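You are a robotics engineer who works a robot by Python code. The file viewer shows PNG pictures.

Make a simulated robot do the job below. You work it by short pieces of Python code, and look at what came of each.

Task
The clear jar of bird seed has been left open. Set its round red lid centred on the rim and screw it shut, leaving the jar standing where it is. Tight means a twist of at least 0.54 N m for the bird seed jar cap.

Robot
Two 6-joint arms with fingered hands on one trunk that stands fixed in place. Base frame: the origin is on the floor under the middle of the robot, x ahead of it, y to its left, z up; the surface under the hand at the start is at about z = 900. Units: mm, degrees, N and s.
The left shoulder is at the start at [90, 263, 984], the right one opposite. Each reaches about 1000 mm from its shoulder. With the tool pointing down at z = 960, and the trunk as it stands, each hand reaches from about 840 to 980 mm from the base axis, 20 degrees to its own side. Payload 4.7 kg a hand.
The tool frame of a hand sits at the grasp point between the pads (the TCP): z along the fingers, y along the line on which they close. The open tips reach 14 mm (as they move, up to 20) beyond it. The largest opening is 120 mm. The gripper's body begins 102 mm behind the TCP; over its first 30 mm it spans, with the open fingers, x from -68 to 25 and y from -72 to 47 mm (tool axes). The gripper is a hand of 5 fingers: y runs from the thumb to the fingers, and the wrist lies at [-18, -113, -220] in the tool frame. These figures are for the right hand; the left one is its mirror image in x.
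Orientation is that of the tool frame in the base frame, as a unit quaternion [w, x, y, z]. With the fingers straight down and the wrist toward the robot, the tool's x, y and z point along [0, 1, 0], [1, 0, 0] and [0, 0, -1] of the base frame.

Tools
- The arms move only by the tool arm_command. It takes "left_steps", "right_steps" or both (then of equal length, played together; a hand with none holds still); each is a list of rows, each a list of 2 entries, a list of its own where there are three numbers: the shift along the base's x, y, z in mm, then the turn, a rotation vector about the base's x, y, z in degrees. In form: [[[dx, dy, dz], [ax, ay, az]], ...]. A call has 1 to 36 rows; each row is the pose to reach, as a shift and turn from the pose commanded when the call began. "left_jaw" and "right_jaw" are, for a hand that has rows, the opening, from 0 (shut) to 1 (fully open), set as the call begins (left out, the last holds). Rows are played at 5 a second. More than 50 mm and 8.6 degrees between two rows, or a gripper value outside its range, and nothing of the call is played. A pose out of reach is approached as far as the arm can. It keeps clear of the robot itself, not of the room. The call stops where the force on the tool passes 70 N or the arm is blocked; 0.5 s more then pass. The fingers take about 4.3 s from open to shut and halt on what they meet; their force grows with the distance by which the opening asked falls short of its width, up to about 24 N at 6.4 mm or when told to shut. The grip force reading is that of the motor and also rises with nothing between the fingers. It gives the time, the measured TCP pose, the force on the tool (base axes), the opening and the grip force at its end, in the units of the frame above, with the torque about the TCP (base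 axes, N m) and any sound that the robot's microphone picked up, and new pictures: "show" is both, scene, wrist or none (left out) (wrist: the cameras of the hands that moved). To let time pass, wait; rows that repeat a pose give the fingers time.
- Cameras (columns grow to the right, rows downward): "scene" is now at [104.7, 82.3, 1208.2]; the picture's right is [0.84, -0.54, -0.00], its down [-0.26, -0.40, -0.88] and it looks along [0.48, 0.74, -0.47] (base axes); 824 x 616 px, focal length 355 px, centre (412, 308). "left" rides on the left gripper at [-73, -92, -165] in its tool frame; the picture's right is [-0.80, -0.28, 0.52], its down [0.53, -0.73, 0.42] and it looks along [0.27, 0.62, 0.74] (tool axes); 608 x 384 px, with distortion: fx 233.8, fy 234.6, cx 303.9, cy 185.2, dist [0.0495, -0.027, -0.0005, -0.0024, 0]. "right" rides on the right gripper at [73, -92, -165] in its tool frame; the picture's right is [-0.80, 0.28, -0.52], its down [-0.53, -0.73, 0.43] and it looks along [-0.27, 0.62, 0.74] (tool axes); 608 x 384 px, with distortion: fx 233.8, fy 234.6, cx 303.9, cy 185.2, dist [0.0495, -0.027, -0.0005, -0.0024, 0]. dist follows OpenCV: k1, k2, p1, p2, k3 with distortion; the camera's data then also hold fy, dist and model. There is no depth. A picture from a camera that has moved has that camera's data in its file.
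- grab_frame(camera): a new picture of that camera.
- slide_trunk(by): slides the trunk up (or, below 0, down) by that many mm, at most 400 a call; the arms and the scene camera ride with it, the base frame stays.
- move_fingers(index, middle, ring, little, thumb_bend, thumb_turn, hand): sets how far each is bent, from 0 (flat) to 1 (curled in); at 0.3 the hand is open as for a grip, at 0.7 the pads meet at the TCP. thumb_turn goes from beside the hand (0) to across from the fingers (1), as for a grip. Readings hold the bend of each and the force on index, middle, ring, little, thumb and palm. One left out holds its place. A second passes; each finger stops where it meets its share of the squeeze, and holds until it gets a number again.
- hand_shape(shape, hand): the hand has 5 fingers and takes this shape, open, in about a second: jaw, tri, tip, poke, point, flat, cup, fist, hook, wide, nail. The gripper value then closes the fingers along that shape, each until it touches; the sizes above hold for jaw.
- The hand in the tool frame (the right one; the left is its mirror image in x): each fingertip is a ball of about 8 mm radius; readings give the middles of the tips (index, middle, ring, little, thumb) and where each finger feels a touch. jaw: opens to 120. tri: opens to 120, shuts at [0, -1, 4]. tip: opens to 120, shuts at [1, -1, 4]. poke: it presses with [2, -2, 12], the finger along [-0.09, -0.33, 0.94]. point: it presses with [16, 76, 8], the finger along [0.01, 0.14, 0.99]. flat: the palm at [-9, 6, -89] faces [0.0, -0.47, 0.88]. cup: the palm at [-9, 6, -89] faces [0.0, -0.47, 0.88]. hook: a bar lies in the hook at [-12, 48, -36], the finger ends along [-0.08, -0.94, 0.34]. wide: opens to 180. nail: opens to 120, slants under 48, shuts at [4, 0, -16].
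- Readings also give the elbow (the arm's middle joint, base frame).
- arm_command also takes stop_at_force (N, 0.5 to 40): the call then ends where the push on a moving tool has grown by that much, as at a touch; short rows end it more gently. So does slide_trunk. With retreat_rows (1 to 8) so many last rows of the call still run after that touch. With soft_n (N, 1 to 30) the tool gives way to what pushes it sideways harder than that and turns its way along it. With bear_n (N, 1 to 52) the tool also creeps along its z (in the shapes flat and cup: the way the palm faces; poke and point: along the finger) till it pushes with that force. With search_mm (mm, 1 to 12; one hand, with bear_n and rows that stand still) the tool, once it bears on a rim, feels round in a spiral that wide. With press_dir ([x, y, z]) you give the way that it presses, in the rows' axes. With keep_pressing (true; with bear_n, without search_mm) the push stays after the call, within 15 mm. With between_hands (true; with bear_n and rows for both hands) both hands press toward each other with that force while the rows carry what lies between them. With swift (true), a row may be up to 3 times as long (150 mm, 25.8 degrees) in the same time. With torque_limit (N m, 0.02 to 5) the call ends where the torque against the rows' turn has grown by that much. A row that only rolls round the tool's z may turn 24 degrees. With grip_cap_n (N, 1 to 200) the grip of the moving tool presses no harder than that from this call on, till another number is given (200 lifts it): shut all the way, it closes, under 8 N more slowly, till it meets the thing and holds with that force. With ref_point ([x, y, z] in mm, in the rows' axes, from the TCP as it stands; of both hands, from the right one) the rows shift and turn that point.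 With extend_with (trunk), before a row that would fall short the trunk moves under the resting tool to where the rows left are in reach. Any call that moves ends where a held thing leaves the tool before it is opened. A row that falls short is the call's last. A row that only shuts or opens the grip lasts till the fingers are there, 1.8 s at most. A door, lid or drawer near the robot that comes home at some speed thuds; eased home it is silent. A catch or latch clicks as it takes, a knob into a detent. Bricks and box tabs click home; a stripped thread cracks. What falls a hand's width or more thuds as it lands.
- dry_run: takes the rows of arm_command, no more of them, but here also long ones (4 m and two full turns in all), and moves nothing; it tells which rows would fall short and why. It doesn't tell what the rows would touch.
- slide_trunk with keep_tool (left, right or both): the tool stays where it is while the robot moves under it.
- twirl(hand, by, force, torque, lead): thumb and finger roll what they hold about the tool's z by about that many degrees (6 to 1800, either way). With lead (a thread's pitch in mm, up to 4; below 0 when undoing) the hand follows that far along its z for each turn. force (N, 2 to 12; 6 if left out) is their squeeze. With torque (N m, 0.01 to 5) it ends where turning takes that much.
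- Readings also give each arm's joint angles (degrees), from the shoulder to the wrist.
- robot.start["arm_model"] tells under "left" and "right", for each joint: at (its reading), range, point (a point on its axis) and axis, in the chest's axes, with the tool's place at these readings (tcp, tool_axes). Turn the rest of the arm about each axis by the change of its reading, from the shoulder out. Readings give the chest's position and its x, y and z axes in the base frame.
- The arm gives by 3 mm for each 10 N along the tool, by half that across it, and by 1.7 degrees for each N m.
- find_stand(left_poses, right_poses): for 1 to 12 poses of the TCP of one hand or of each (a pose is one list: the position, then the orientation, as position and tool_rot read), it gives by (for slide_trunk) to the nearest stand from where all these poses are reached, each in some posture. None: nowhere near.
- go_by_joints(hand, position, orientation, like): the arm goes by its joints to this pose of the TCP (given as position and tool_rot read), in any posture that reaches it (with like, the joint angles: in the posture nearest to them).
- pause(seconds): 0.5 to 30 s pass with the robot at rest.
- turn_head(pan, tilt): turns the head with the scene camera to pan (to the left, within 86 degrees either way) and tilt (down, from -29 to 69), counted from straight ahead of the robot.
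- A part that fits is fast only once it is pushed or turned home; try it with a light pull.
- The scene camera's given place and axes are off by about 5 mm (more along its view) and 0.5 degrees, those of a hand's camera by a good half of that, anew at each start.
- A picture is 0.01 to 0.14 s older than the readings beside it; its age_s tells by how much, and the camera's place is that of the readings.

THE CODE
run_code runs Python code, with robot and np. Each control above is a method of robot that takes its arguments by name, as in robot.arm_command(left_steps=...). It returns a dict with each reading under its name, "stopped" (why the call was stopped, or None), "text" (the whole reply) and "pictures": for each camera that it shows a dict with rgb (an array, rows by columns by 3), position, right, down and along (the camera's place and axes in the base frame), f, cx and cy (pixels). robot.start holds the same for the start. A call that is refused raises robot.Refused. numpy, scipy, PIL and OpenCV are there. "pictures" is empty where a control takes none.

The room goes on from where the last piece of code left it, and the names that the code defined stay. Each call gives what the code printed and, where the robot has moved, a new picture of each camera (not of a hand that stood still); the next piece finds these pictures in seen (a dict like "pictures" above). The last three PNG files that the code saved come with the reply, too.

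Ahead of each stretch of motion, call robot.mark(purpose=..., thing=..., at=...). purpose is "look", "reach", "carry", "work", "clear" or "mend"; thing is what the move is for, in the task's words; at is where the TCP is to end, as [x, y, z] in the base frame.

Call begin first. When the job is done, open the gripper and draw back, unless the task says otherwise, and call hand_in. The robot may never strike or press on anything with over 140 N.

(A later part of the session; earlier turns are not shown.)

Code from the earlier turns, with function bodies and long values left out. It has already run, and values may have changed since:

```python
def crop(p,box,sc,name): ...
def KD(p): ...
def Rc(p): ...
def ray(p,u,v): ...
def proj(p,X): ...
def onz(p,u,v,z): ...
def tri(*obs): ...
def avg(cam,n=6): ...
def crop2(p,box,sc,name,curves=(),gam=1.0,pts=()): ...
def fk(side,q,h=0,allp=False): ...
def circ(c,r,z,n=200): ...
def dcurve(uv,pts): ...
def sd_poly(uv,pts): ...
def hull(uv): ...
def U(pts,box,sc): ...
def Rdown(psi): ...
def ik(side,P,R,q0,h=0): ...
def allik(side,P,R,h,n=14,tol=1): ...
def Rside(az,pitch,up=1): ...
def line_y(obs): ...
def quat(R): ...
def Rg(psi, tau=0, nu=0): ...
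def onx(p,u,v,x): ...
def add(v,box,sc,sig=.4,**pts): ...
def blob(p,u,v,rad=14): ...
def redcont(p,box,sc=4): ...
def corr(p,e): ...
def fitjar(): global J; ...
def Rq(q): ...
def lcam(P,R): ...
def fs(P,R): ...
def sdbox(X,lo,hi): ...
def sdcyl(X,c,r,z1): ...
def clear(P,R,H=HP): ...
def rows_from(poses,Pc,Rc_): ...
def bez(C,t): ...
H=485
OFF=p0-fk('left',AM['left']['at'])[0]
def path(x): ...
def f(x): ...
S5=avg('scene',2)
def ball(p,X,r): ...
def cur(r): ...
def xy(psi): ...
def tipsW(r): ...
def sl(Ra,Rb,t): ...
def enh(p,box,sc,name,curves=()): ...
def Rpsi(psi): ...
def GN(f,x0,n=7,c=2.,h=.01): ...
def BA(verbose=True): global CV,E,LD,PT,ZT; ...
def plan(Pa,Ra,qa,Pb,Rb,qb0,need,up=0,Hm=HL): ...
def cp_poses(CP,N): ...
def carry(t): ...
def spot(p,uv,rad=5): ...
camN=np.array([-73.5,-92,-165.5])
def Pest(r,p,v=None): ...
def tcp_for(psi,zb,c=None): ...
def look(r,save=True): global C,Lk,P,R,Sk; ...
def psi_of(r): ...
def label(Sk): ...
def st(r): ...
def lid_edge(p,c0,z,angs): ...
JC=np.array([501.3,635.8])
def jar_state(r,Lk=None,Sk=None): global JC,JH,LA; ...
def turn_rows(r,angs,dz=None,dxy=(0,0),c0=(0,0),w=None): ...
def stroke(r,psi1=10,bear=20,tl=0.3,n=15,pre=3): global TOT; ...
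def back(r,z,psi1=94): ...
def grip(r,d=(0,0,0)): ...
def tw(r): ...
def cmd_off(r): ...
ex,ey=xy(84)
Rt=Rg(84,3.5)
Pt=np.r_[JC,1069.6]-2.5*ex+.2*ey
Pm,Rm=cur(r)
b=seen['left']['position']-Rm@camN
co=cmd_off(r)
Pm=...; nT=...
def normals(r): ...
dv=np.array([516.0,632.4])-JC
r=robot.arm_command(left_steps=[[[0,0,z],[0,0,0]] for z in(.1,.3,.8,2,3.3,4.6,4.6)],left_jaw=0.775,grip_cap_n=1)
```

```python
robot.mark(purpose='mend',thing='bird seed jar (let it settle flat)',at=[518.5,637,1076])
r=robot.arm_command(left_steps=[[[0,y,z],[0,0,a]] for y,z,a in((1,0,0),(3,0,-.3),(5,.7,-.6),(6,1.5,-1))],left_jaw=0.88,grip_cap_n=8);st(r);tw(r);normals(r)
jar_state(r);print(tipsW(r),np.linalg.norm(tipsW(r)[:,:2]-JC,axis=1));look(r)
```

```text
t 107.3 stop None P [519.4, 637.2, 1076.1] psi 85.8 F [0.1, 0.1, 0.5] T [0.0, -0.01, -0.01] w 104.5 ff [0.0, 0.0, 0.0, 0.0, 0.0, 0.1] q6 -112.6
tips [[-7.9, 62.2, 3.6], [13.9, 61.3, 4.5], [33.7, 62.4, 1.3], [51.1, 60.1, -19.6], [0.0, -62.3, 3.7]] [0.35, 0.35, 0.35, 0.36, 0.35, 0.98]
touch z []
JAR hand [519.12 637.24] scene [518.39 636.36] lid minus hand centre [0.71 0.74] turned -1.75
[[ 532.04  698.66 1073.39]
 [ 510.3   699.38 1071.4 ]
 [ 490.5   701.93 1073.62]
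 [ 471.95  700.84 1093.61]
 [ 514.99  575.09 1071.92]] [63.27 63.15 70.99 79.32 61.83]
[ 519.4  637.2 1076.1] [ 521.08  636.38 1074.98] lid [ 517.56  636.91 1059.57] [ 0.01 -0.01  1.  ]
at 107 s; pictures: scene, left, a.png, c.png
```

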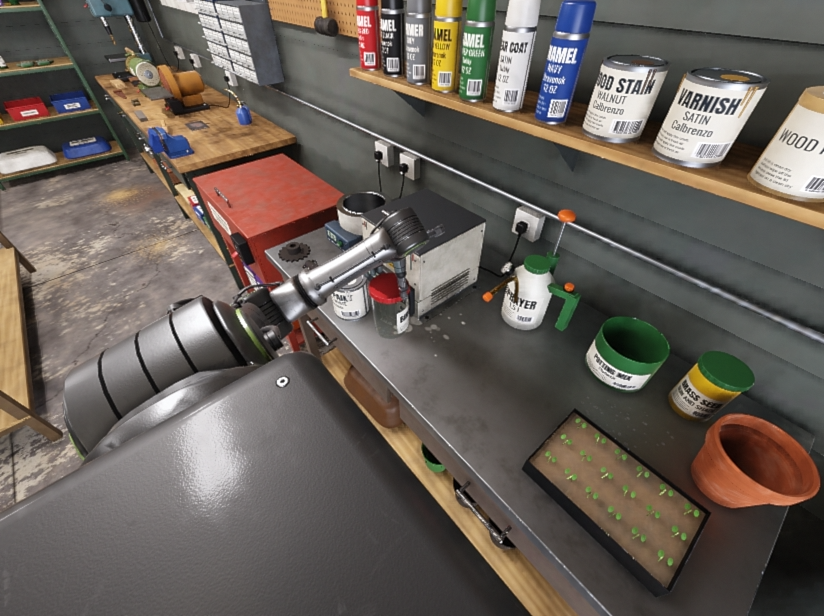

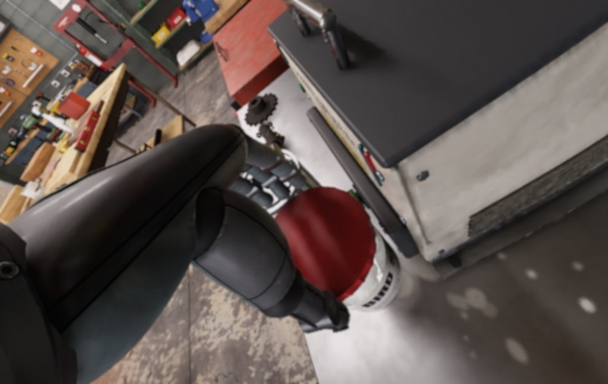

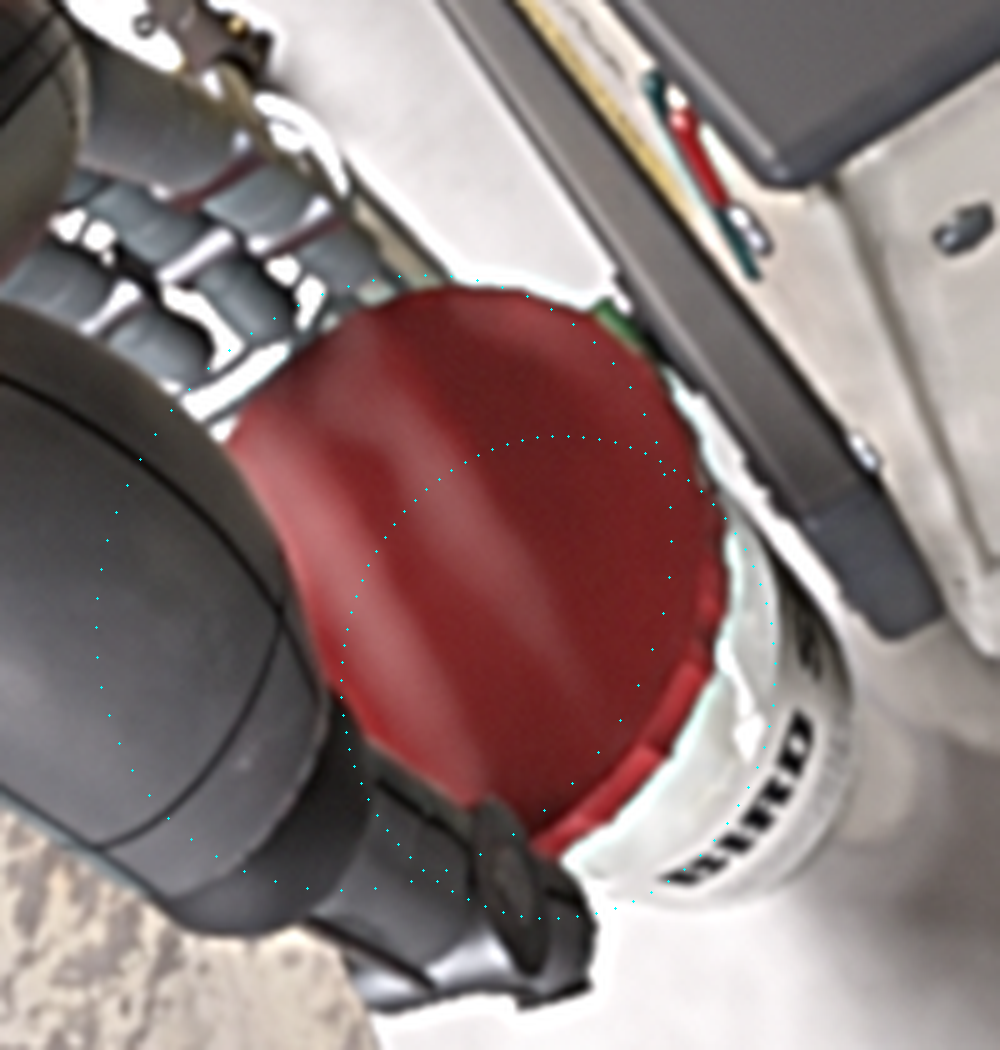

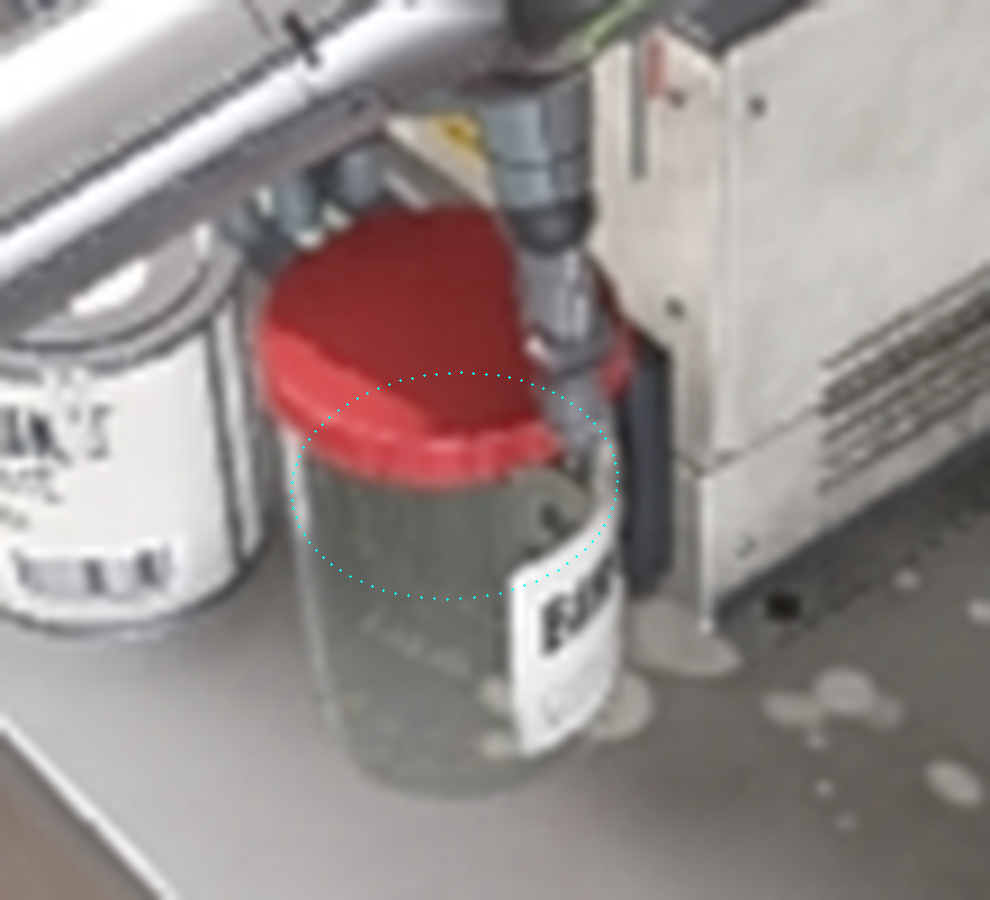

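```python
robot.mark(purpose='work',thing='round red lid (tighten it, pressing the jar onto the bench)',at=[521,636,1070])
r=robot.arm_command(left_steps=[[[.5,0,.3],[0,0,0]]]*3,left_jaw=0.765,grip_cap_n=24);st(r);tw(r);normals(r)
r=robot.arm_command(left_steps=[[[0,0,0],[0,0,0]]]*6,bear_n=50,press_dir=[0,0,-1]);st(r);tw(r);normals(r)
```

```text
t 109.0 stop None P [520.4, 638.3, 1076.1] psi 85.9 F [-0.1, 0.4, 1.2] T [0.05, 0.0, 0.02] w 91.5 ff [0.0, 0.9, 0.0, 0.0, 0.0, 0.2] q6 -112.8
  >> left_mean force: [-0.23, 0.59, 1.0]
  >> left_touch: [-, [11.8, 53.8, 12.9], -, -, -]
tips [[-6.9, 54.5, 4.0], [13.4, 54.4, 5.5], [31.7, 54.9, 0.5], [49.8, 53.9, -16.0], [-0.5, -56.1, 4.6]] [0.39, 0.39, 0.39, 0.41, 0.39, 0.98]
touch z [1063.2]
  tip over contact 7.3 angle 75.0
t 110.9 stop None P [519.8, 641.0, 1067.4] psi 86.0 F [-1.6, 2.6, 40.2] T [2.27, 0.27, 0.08] w 95.4 ff [4.2, 34.3, 0.0, 0.0, 1.3, 0.0] q6 -111.3
  >> left_mean force: [-0.97, 1.23, 25.85]
  >> left_touch: [[-6.7, 56.2, 11.1], [12.5, 59.8, 10.6], -, -, [1.9, -45.9, 4.7]]
tips [[-6.9, 57.8, 3.9], [12.5, 60.3, 2.5], [31.7, 54.9, 0.5], [50.7, 54.8, -16.9], [0.7, -53.4, 3.6]] [0.37, 0.36, 0.39, 0.41, 0.39, 0.99]
touch z [1062.2, 1062.1, 1058.1]
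  tip over contact 7.3 angle 83.0
  tip over contact 8.1 angle 86.0
  tip over contact 0.4 angle 3.0
at 111 s; pictures: scene, right, left
```

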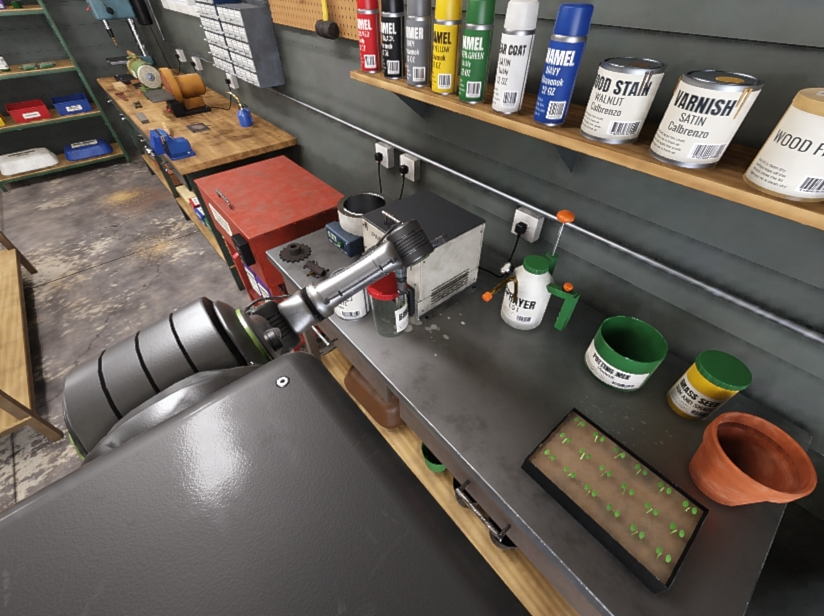

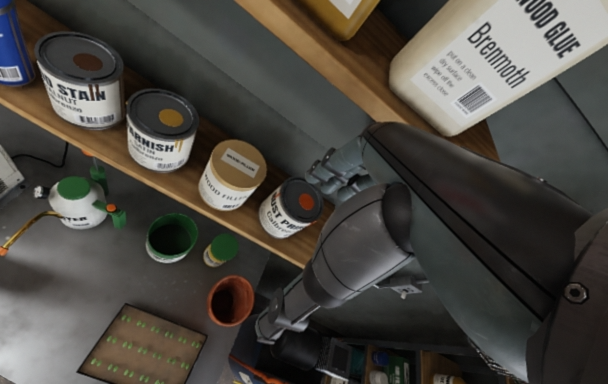

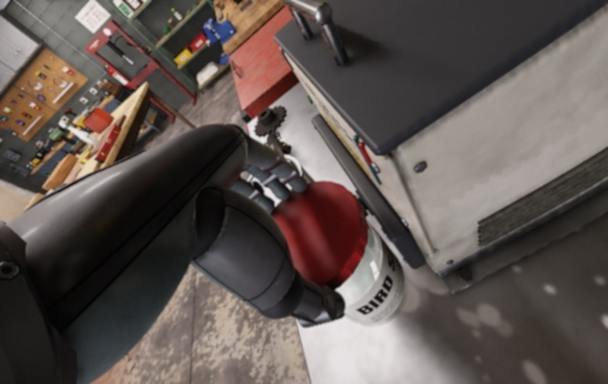

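```python
JC=np.array([519,647.]);Lk=seen['left'];Sk=seen['scene']
jar_state(r,Lk,Sk);P,R=cur(r);print(R@nT)
C=corr(Lk,E['left'])
enh(C,(230,130,430,340),5,'a.png',[circ(JC,50,1001.5,80),circ(JC,50,923,80),circ(JC,52.6,1063,80)])
crop2(corr(Sk,E['scene']),(340,250,450,350),9,'c.png',[circ(JC,50,1001.5,80),circ(JC,50,923,80),circ(JC,52.6,1063,80)],gam=.7)
```

```text
JAR hand [517.64 648.45] scene [520.24 649.7 ] lid minus hand centre [-0.15  6.47] turned 3.5
[ 0.  -0.1  1. ]
at 111 s; pictures: a.png, c.png
```

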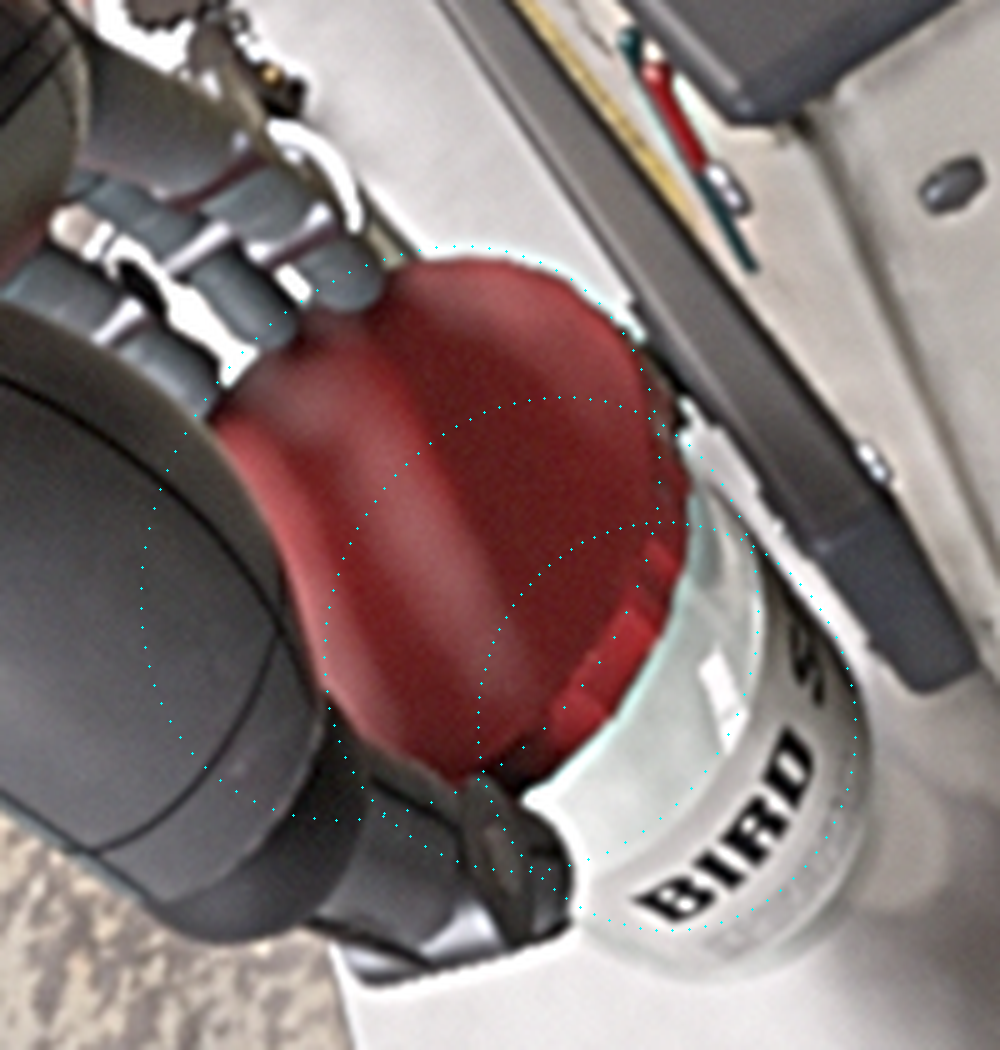

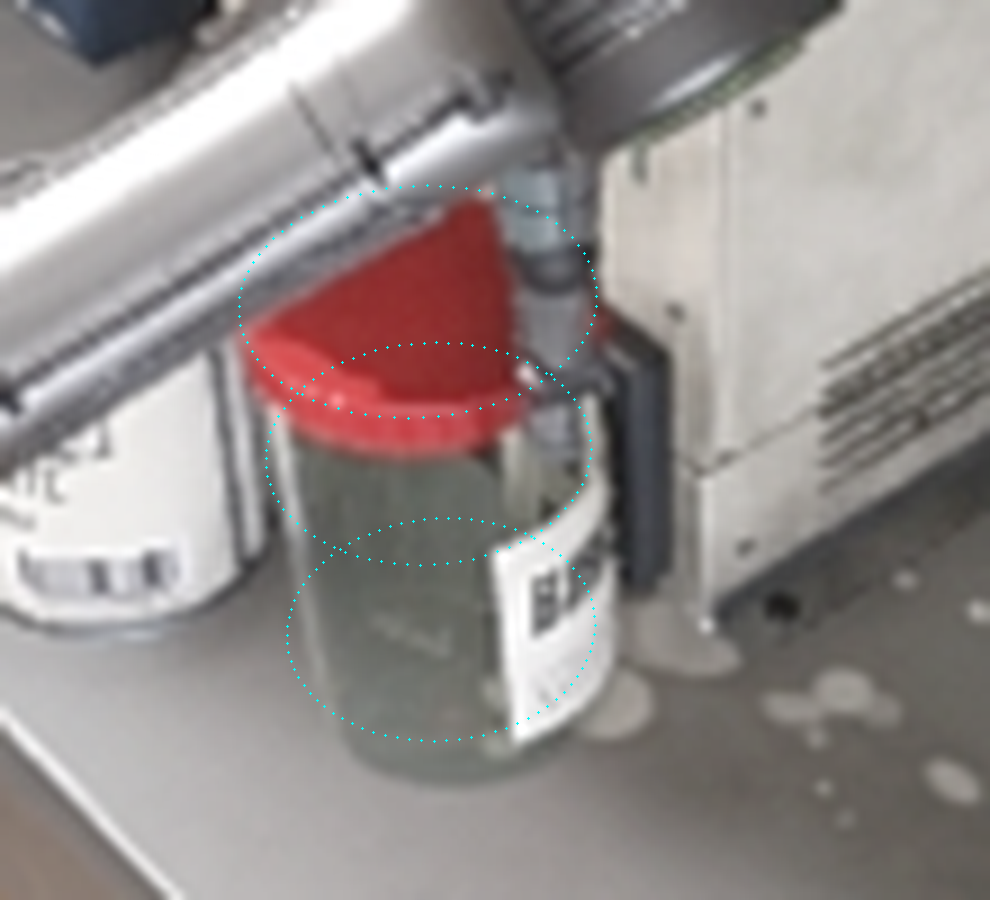

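```python
co=cmd_off(r);print(co)
robot.mark(purpose='mend',thing='bird seed jar (unload it so it stands flat)',at=[520,636,1081])
P,R=cur(r);up=1081-(P[2]+co[2]);print(up)
rows=[[[0,-2*t,float(up*t)],[0,0,-1.5*t]] for t in (.12,.27,.42,.55,.66,.75,.83,.91,1)]
r=robot.arm_command(left_steps=rows);st(r);tw(r)
JC=np.array([519,638.]);jar_state(r);print(tipsW(r),np.linalg.norm(tipsW(r)[:,:2]-JC,axis=1));look(r)
```

```text
[ -0.07  -3.63 -24.79]
38.386256056733146
t 113.0 stop stopped in row 9 (left hand): the held thing left the tool; the commanded pose is now the measured one P [519.8, 635.4, 1082.8] psi 84.2 F [-0.4, 0.1, 0.2] T [-0.03, -0.02, 0.0] w 91.1 ff [0.0, 0.1, 0.1, 0.0, 0.0, 0.0] q6 -112.8
tips [[-6.7, 54.1, 4.8], [12.3, 54.3, 4.1], [32.8, 54.9, -0.6], [50.2, 54.6, -17.3], [0.8, -56.1, 3.9]] [0.39, 0.39, 0.4, 0.4, 0.4, 0.99]
touch z []
JAR hand [517.52 638.87] scene [518.01 639.27] lid minus hand centre [-0.21  3.02] turned -2.25
[[ 532.19  688.58 1079.23]
 [ 513.3   690.72 1079.  ]
 [ 492.75  693.35 1082.69]
 [ 474.59  694.64 1098.51]
 [ 513.51  579.72 1077.94]] [51.57 51.84 59.77 70.37 59.5 ]
[ 519.8  635.4 1082.8] [ 520.4   635.52 1084.53] lid [ 517.43  635.8  1067.69] [ 0.01 -0.02  1.  ]
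at 113 s; pictures: scene, right, left, a.png, c.png
```

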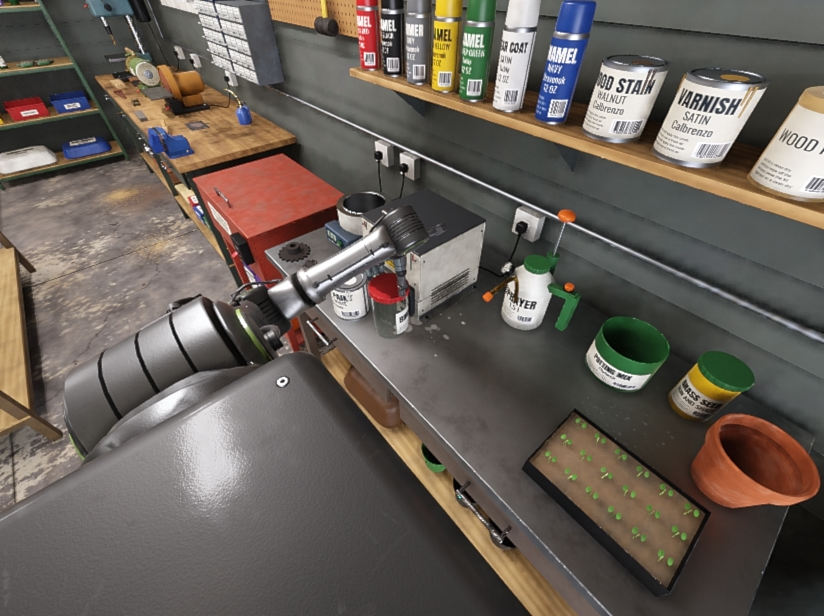

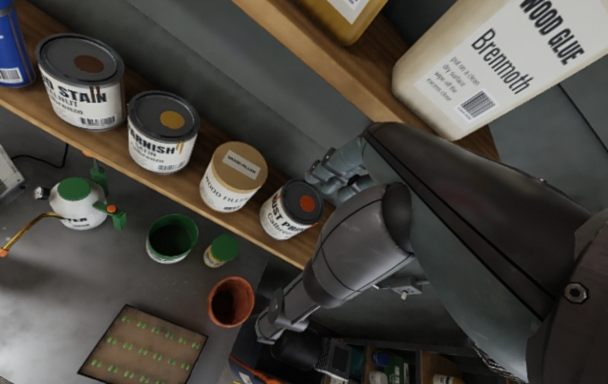

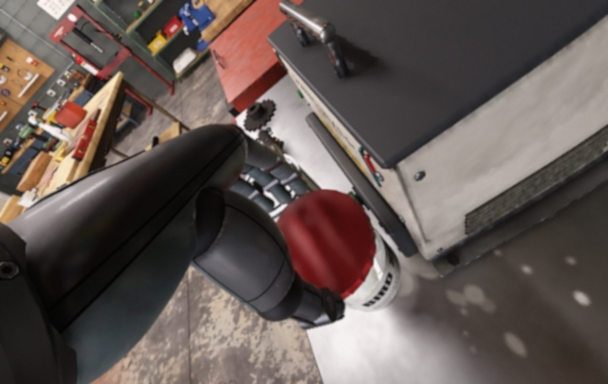

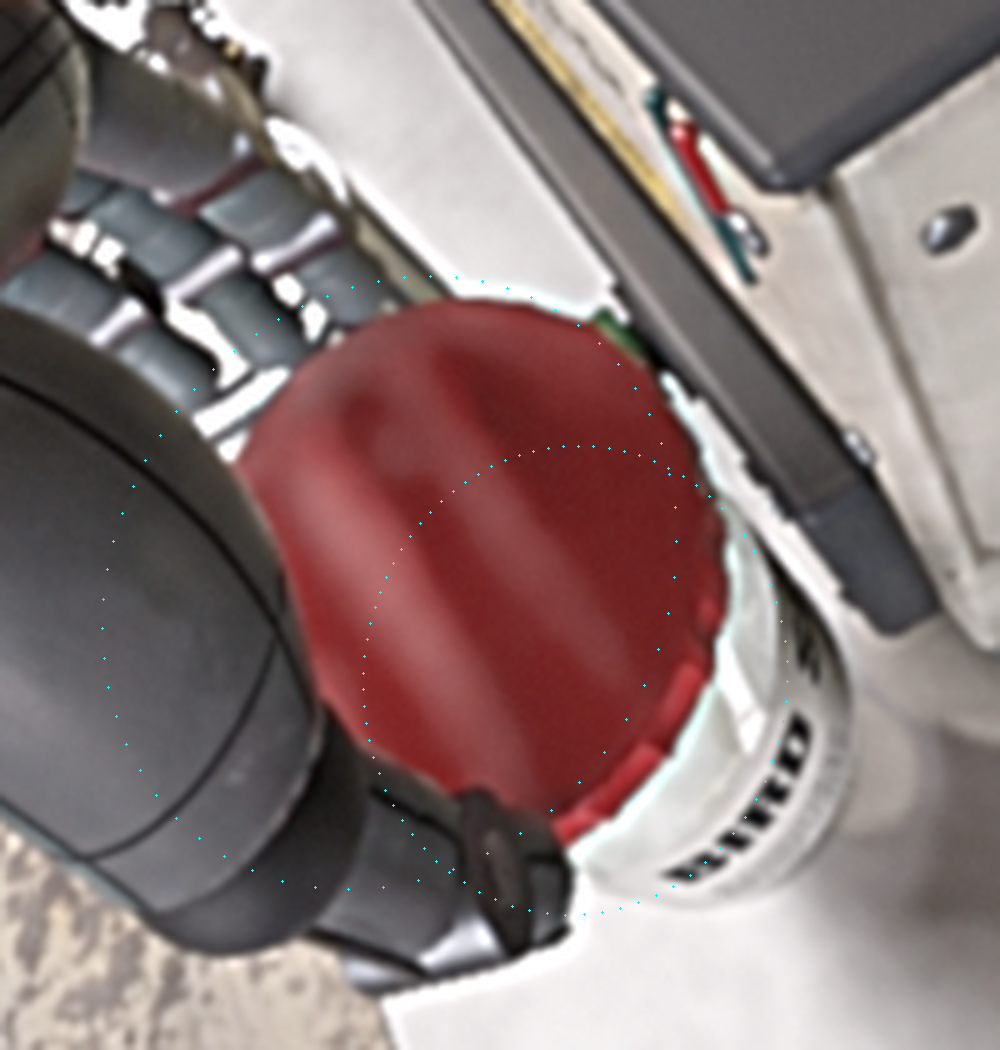

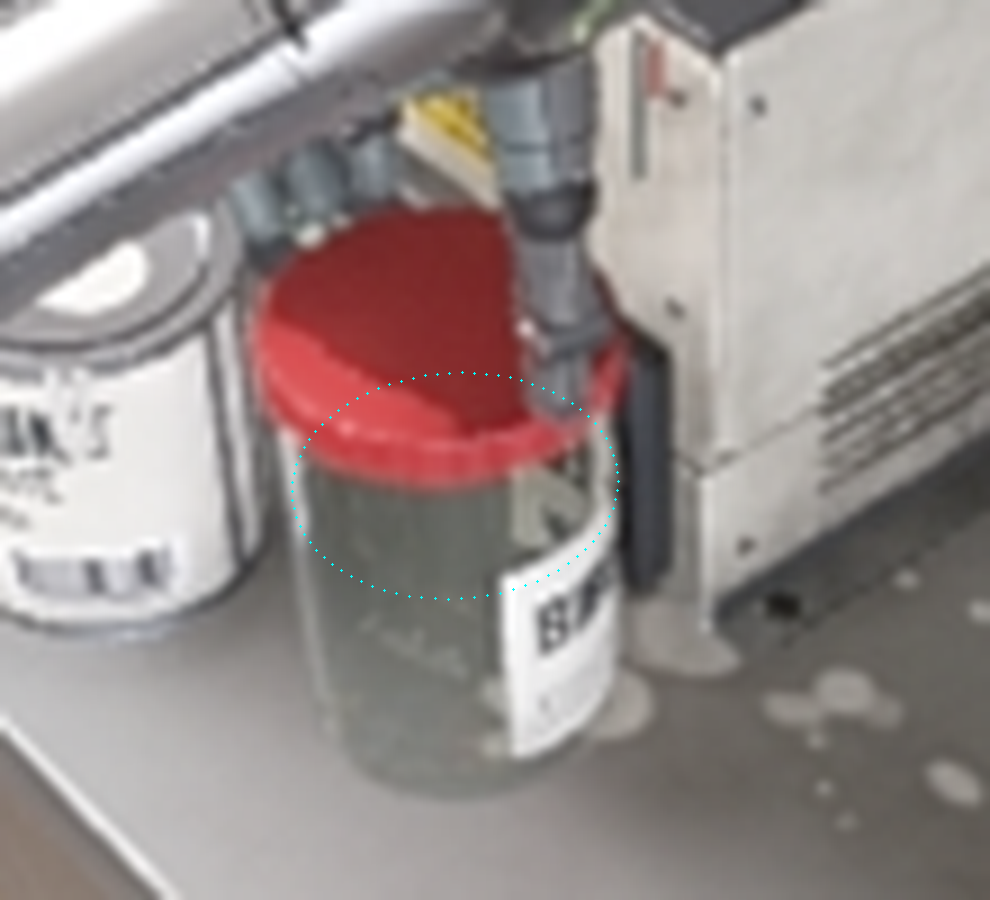

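```python
robot.mark(purpose='reach',thing='round red lid (tips on its top)',at=[518,639,1078])
P=np.array([520.1,635.5,1083.6]);ex,ey=xy(82);dv=np.r_[JC,1080]-0*ex+.8*ey-P;print(dv)
rows=[[[float(x) for x in dv*t],[-.6*t,0,-2*t]] for t in (.15,.4,.65,.85,1,1)]
r=robot.arm_command(left_steps=rows,left_jaw=0.5);st(r);tw(r)
jar_state(r);print(tipsW(r),np.linalg.norm(tipsW(r)[:,:2]-JC,axis=1),cur(r)[1]@nT)
```

```text
[-2.22  4.36 -3.6 ]
t 114.5 stop None P [518.3, 639.5, 1080.7] psi 82.2 F [0.4, -0.3, -0.4] T [0.01, -0.03, 0.03] w 60.5 ff [0.1, 0.0, 0.0, 0.1, 0.0, 0.0] q6 -110.4
tips [[-7.4, 37.8, 5.1], [14.0, 37.7, 4.2], [31.9, 39.0, -0.5], [50.7, 43.2, -13.9], [0.5, -39.6, 4.1]] [0.5, 0.5, 0.5, 0.49, 0.5, 1.0]
touch z []
JAR hand [517.57 637.81] scene [517.48 638.42] lid minus hand centre [ 0.93 -2.27] turned -2.75
[[ 531.01  675.95 1076.27]
 [ 509.78  678.75 1076.07]
 [ 492.    682.47 1079.85]
 [ 473.27  689.18 1092.29]
 [ 512.65  600.34 1076.28]] [40.16 41.37 51.18 67.57 38.09] [ 0.01 -0.01  1.  ]
at 115 s; pictures: scene, left
```

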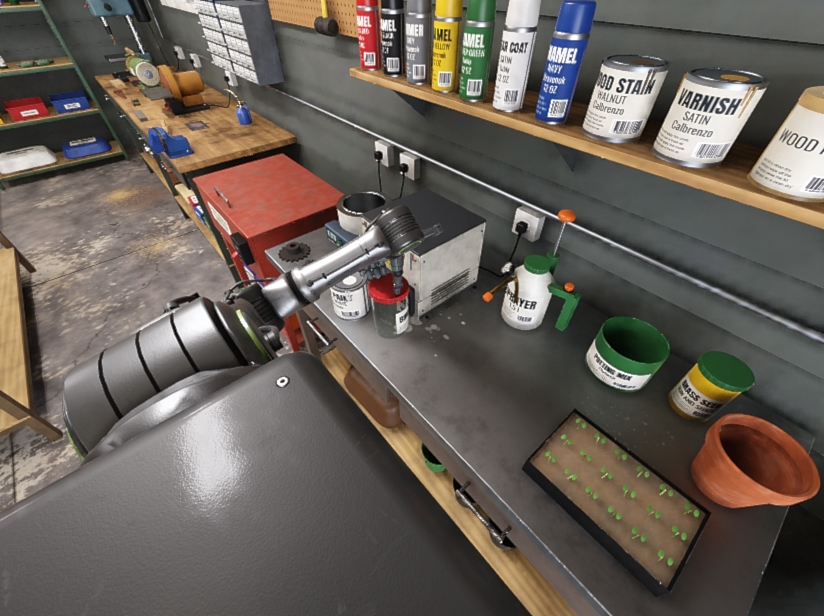

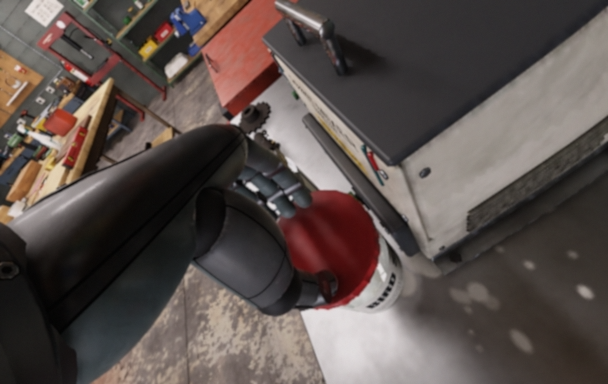

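```python
robot.mark(purpose='work',thing='round red lid (tighten it, pressing the jar onto the bench)',at=[518,638,1072])
r=robot.arm_command(left_steps=[[[0,-1.8,-1],[0,0,0]]]+[[[0,-1.8,-2],[0,0,0]]]*5,bear_n=24,press_dir=[0,0,-1]);st(r);tw(r)
ff=r['left_finger forces']
if r['stopped'] is None and ff[4]>.28*sum(ff) and sum(ff[:3])>.28*sum(ff):
    r=robot.arm_command(left_steps=[[[0,0,0],[0,0,0]]]*7,bear_n=50,press_dir=[0,0,-1]);st(r);tw(r)
jar_state(r)
```

```text
t 115.9 stop None P [516.7, 638.1, 1076.7] psi 82.1 F [-0.2, 2.2, 25.1] T [-0.08, 0.22, 0.0] w 60.5 ff [0.1, 11.7, 0.1, 0.0, 13.2, 0.1] q6 -109.8
  >> left_mean force: [-1.18, 1.9, 22.97]
  >> left_touch: [-, [18.4, 37.9, 12.7], -, -, [-0.4, -44.2, 14.2]]
tips [[-7.4, 37.8, 5.1], [14.0, 37.7, 4.2], [31.9, 39.0, -0.5], [51.3, 41.1, -13.9], [-0.5, -38.7, 3.3]] [0.5, 0.5, 0.5, 0.5, 0.49, 1.0]
touch z [1063.4, 1062.1]
t 117.9 stop None P [517.0, 638.2, 1076.9] psi 82.3 F [-3.7, 4.1, 48.7] T [-0.25, 0.44, 0.06] w 60.6 ff [0.1, 22.8, 0.0, 0.1, 26.3, 0.0] q6 -109.4
  >> left_mean force: [-3.19, 3.2, 44.54]
  >> left_touch: [-, [18.3, 36.0, 15.1], -, -, [-1.1, -44.6, 14.1]]
tips [[-7.4, 37.8, 5.1], [14.0, 37.7, 4.2], [31.9, 39.0, -0.5], [51.3, 41.1, -13.9], [0.3, -40.1, 3.2]] [0.5, 0.5, 0.5, 0.5, 0.5, 1.0]
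touch z [1061.4, 1062.3]
JAR hand [518.4  637.44] scene [517.77 637.99] lid minus hand centre [ 2.46 -0.34] turned -2.25
at 118 s; pictures: scene, right, left
```

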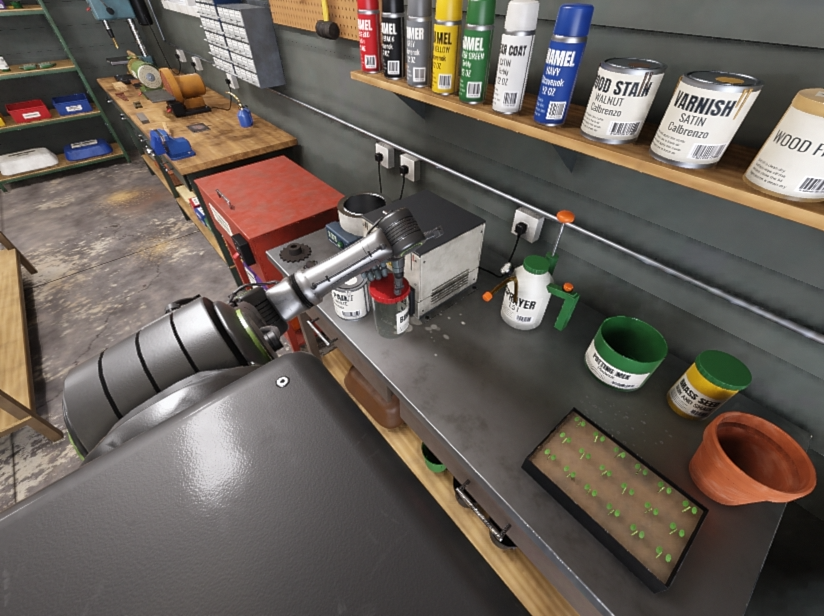

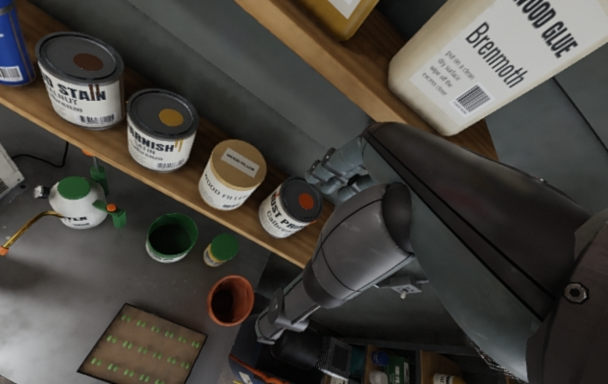

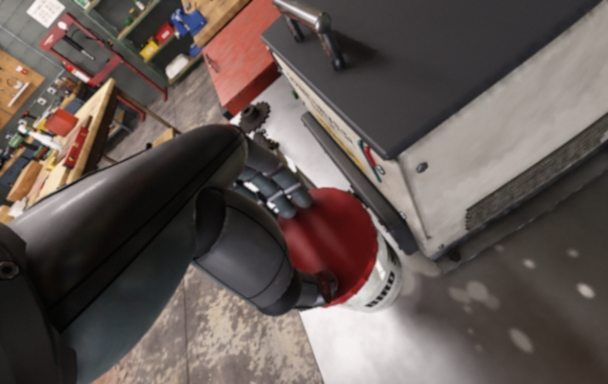

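```python
angs=-np.array([1.5,3.5,5.5,7.5,9,10])
r=robot.arm_command(left_steps=turn_rows(r,angs,c0=JH,dxy=(-3.5,1.0)),bear_n=52,press_dir=[0,0,-1],torque_limit=0.85);st(r);tw(r)
jar_state(r)
def twist(r):
    P=cur(r)[0];F=np.array(r['left_ft_force']);d=(P[:2]-JC)/1000;return r['left_wrist_torque'][2]+d[0]*F[1]-d[1]*F[0]
print('twist',twist(r))
```

```text
t 120.6 stop None P [517.0, 633.4, 1077.8] psi 73.2 F [3.6, -1.6, 51.2] T [-0.38, 0.48, 0.65] w 59.9 ff [0.1, 20.8, 0.0, 0.0, 30.2, 0.1] q6 -102.8
  >> left_touch: [-, [18.1, 36.4, 13.9], -, -, [2.1, -41.6, 13.9]]
tips [[-7.4, 37.8, 5.1], [14.0, 37.7, 4.2], [31.9, 39.0, -0.5], [51.3, 41.1, -13.9], [-1.2, -38.2, 3.6]] [0.5, 0.51, 0.5, 0.5, 0.5, 1.0]
touch z [1063.5, 1063.4]
JAR hand [517.34 635.55] scene [517.73 638.33] lid minus hand centre [2.13 0.58] turned -3.75
twist 0.6636121128443987
at 121 s; pictures: scene, left
```

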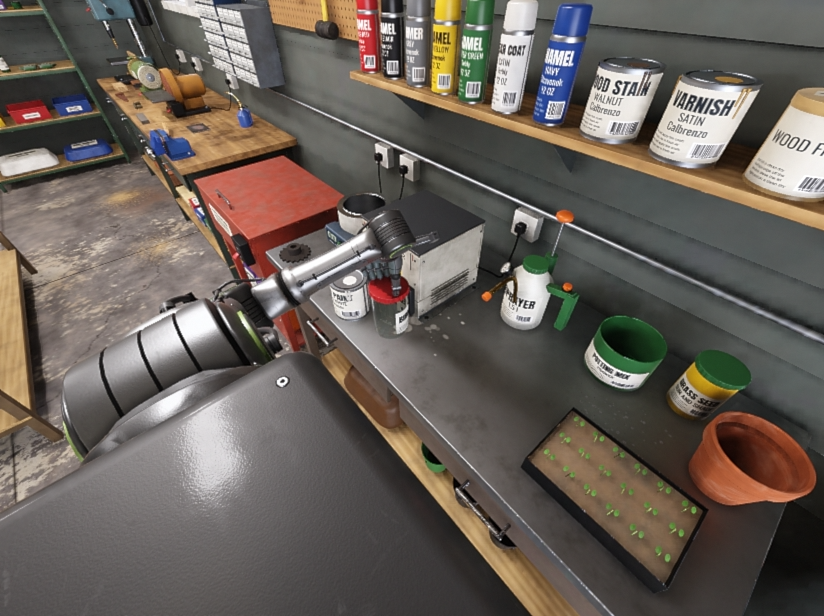

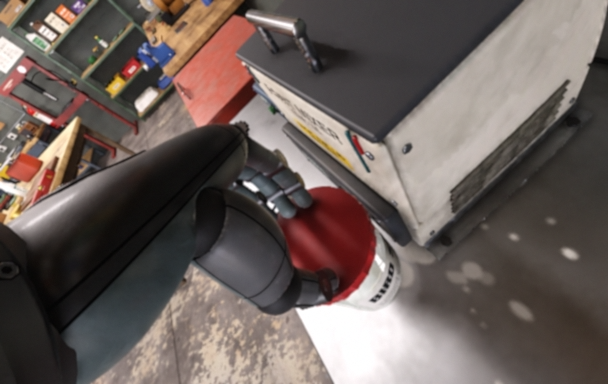

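```python
angs=-np.array([1.2,2.4,3.6,4.8,6])
r=robot.arm_command(left_steps=turn_rows(r,angs,c0=JH,dxy=(.6,0)),bear_n=52,press_dir=[0,0,-1],torque_limit=0.2);st(r);tw(r)
jar_state(r);print('twist',twist(r))
```

```text
t 122.0 stop None P [517.4, 633.0, 1077.8] psi 67.6 F [3.5, -2.4, 51.8] T [-0.22, 0.48, 0.83] w 60.2 ff [0.0, 22.6, 0.0, 0.1, 28.6, 0.0] q6 -98.2
  >> left_touch: [-, [19.6, 36.2, 14.0], -, -, [2.8, -43.3, 14.4]]
tips [[-7.4, 37.8, 5.1], [13.3, 37.8, 4.2], [31.9, 39.0, -0.5], [51.3, 41.1, -13.9], [-0.2, -39.2, 3.2]] [0.5, 0.51, 0.5, 0.5, 0.5, 1.0]
touch z [1063.4, 1062.7]
JAR hand [516.55 635.31] scene [517.4  637.14] lid minus hand centre [ 1.3  -0.52] turned -6.0
twist 0.8402745237040962
at 122 s; pictures: scene, left
```

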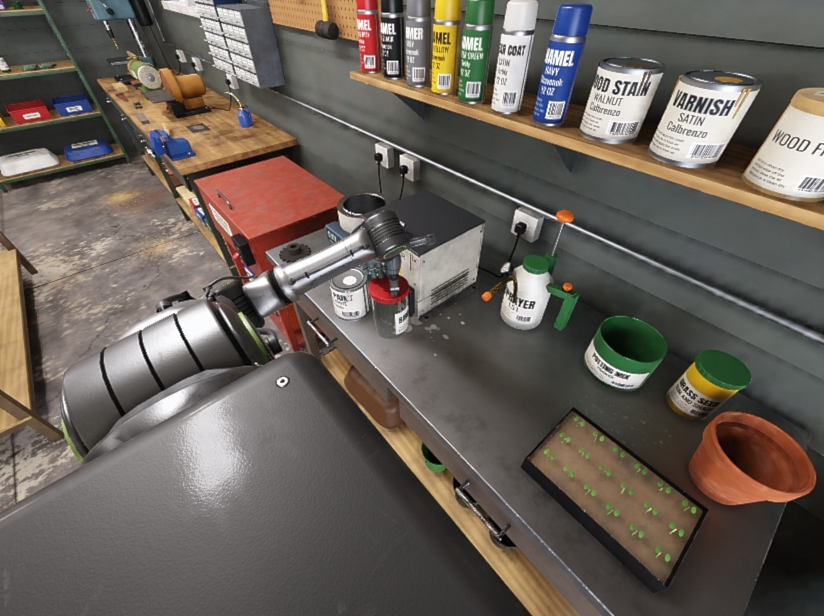

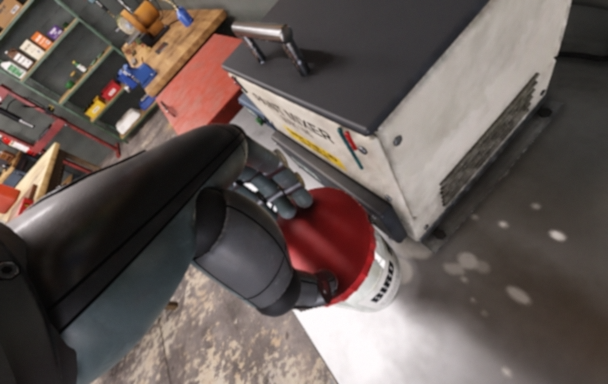

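```python
co=cmd_off(r);print(co);P,R=cur(r)
q=r['left_joint angles']
Pe=np.array([440,610,1200.]);Re=Rg(50,3.5)
for t in np.linspace(0,1,6):
    Pp=bez([[518,634,1095],[512,632,1160],Pe],t);Rr=sl(R,Re,t);q,e=ik('left',Pp-OFF,Rr,q,H);c=clear(Pp,Rr);print(Pp.round(0),q.round(0),round(e,1),min(c,key=c.get),round(min(c.values())))
robot.mark(purpose='clear',thing='bird seed jar',at=[440,610,1200])
up=1092-(P[2]+co[2])
rows=[[[0,0,float(up*t)],[0,0,float(2*min(1,t/.5))]] for t in (.12,.27,.42,.55,.67,.82,1)]
r=robot.arm_command(left_steps=rows);st(r);jar_state(r)
```

```text
[ -2.82   5.29 -27.64]
[ 518.  634. 1095.] [   6.   58.    0.  113.   23. -101.   80.] 0.0 jar 27
[ 513.  632. 1120.] [   5.   62.    0.  115.   29. -100.   81.] 0.0 mixer 35
[ 503.  629. 1143.] [  3.  68.   0. 118.  35. -97.  83.] 0.0 mixer 41
[ 487.  624. 1164.] [ -0.  76.   0. 122.  41. -92.  86.] 0.0 mixer 58
[ 466.  618. 1183.] [ -7.  87.   0. 125.  46. -82.  92.] 0.0 mixer 81
[ 440.  610. 1200.] [-25. 110.   0. 129.  48. -61. 109.] 5.5 mixer 110
t 124.9 stop None P [514.4, 638.3, 1092.3] psi 68.2 F [-0.5, -0.4, -0.2] T [0.02, -0.03, 0.01] w 58.9 ff [0.0, 0.1, 0.0, 0.0, 0.1, 0.0] q6 -100.3
JAR hand [513.74 636.64] scene [514.61 638.76] lid minus hand centre [ 2.29 -2.54] turned -11.0
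at 125 s; pictures: scene, right, left
```

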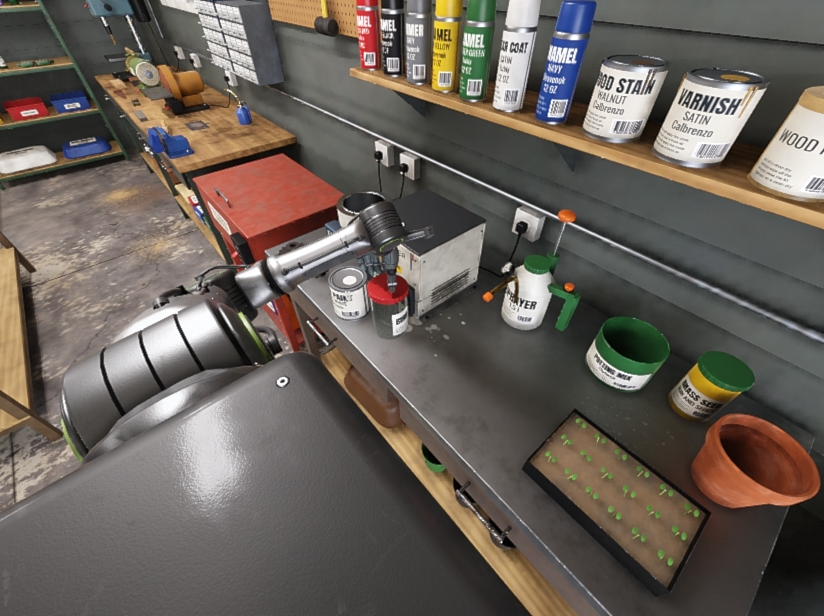

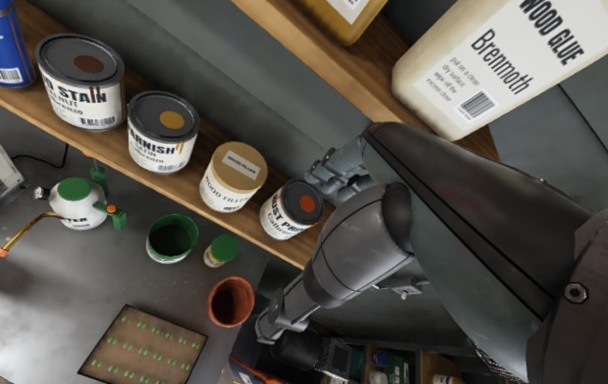

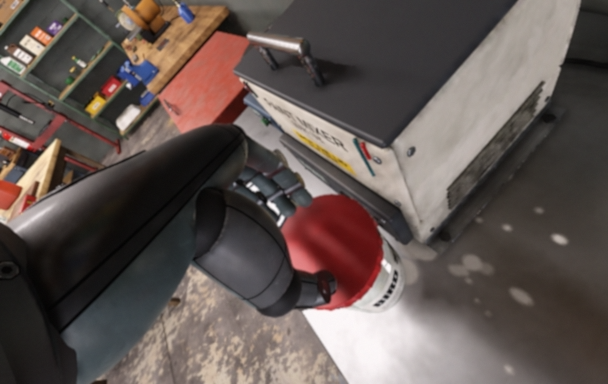

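```python
P,R=cur(r);Pe=np.array([470,605,1200.]);Re=Rg(58,3.5)
poses=[(bez([P,P+[-3,-3,60],Pe],t),sl(R,Re,t)) for t in(.08,.2,.34,.48,.62,.75,.87,.96,1)]
q=r['left_joint angles'];ok=True
for Pp,Rr in poses:
    q,e=ik('left',Pp-OFF,Rr,q,H);ok&=e<.5 and min(clear(Pp,Rr).values())>20
rows=rows_from(poses,P,R);d=robot.dry_run(left_steps=rows)['text'];print(q,ok,d)
if ok and d.startswith('every'):
    robot.mark(purpose='clear',thing='bird seed jar',at=[470,605,1200])
    r=robot.arm_command(left_steps=rows,left_jaw=1.0);st(r)
    Lk=avg('left',4);Sk=avg('scene',2);jar_state(r,Lk,Sk)
    crop2(Lk,(240,120,480,360),4.5,'a.png',gam=.7)
    a=np.concatenate([np.asarray(p['rgb'])[235:350,320:440] for p in(S5,Sk)],1)
    crop2({'rgb':a},(0,0,240,115),5.5,'b.png',gam=.7)
```

```text
rows 9 max step 17.1 1.4
[ -1.03  83.52   0.   127.1   47.06 -92.44  93.87] True every row is in reach
left fingertips at the last pose, as now bent (base frame): [[496.0, 633.0, 1195.0], [480.0, 645.0, 1194.0], [463.0, 655.0, 1198.0], [447.0, 667.0, 1211.0], [449.0, 572.0, 1197.0]]
t 127.2 stop None P [471.5, 604.9, 1198.7] psi 58.2 F [-0.3, 0.1, -0.5] T [0.0, -0.02, 0.01] w 115.3 ff [0.0, 0.1, 0.1, 0.0, 0.0, 0.0] q6 -92.8
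JAR hand [513.55 637.23] scene [513.7  636.26] lid minus hand centre [45.71 31.42] turned -11.0
at 127 s; pictures: scene, left, a.png, b.png
```

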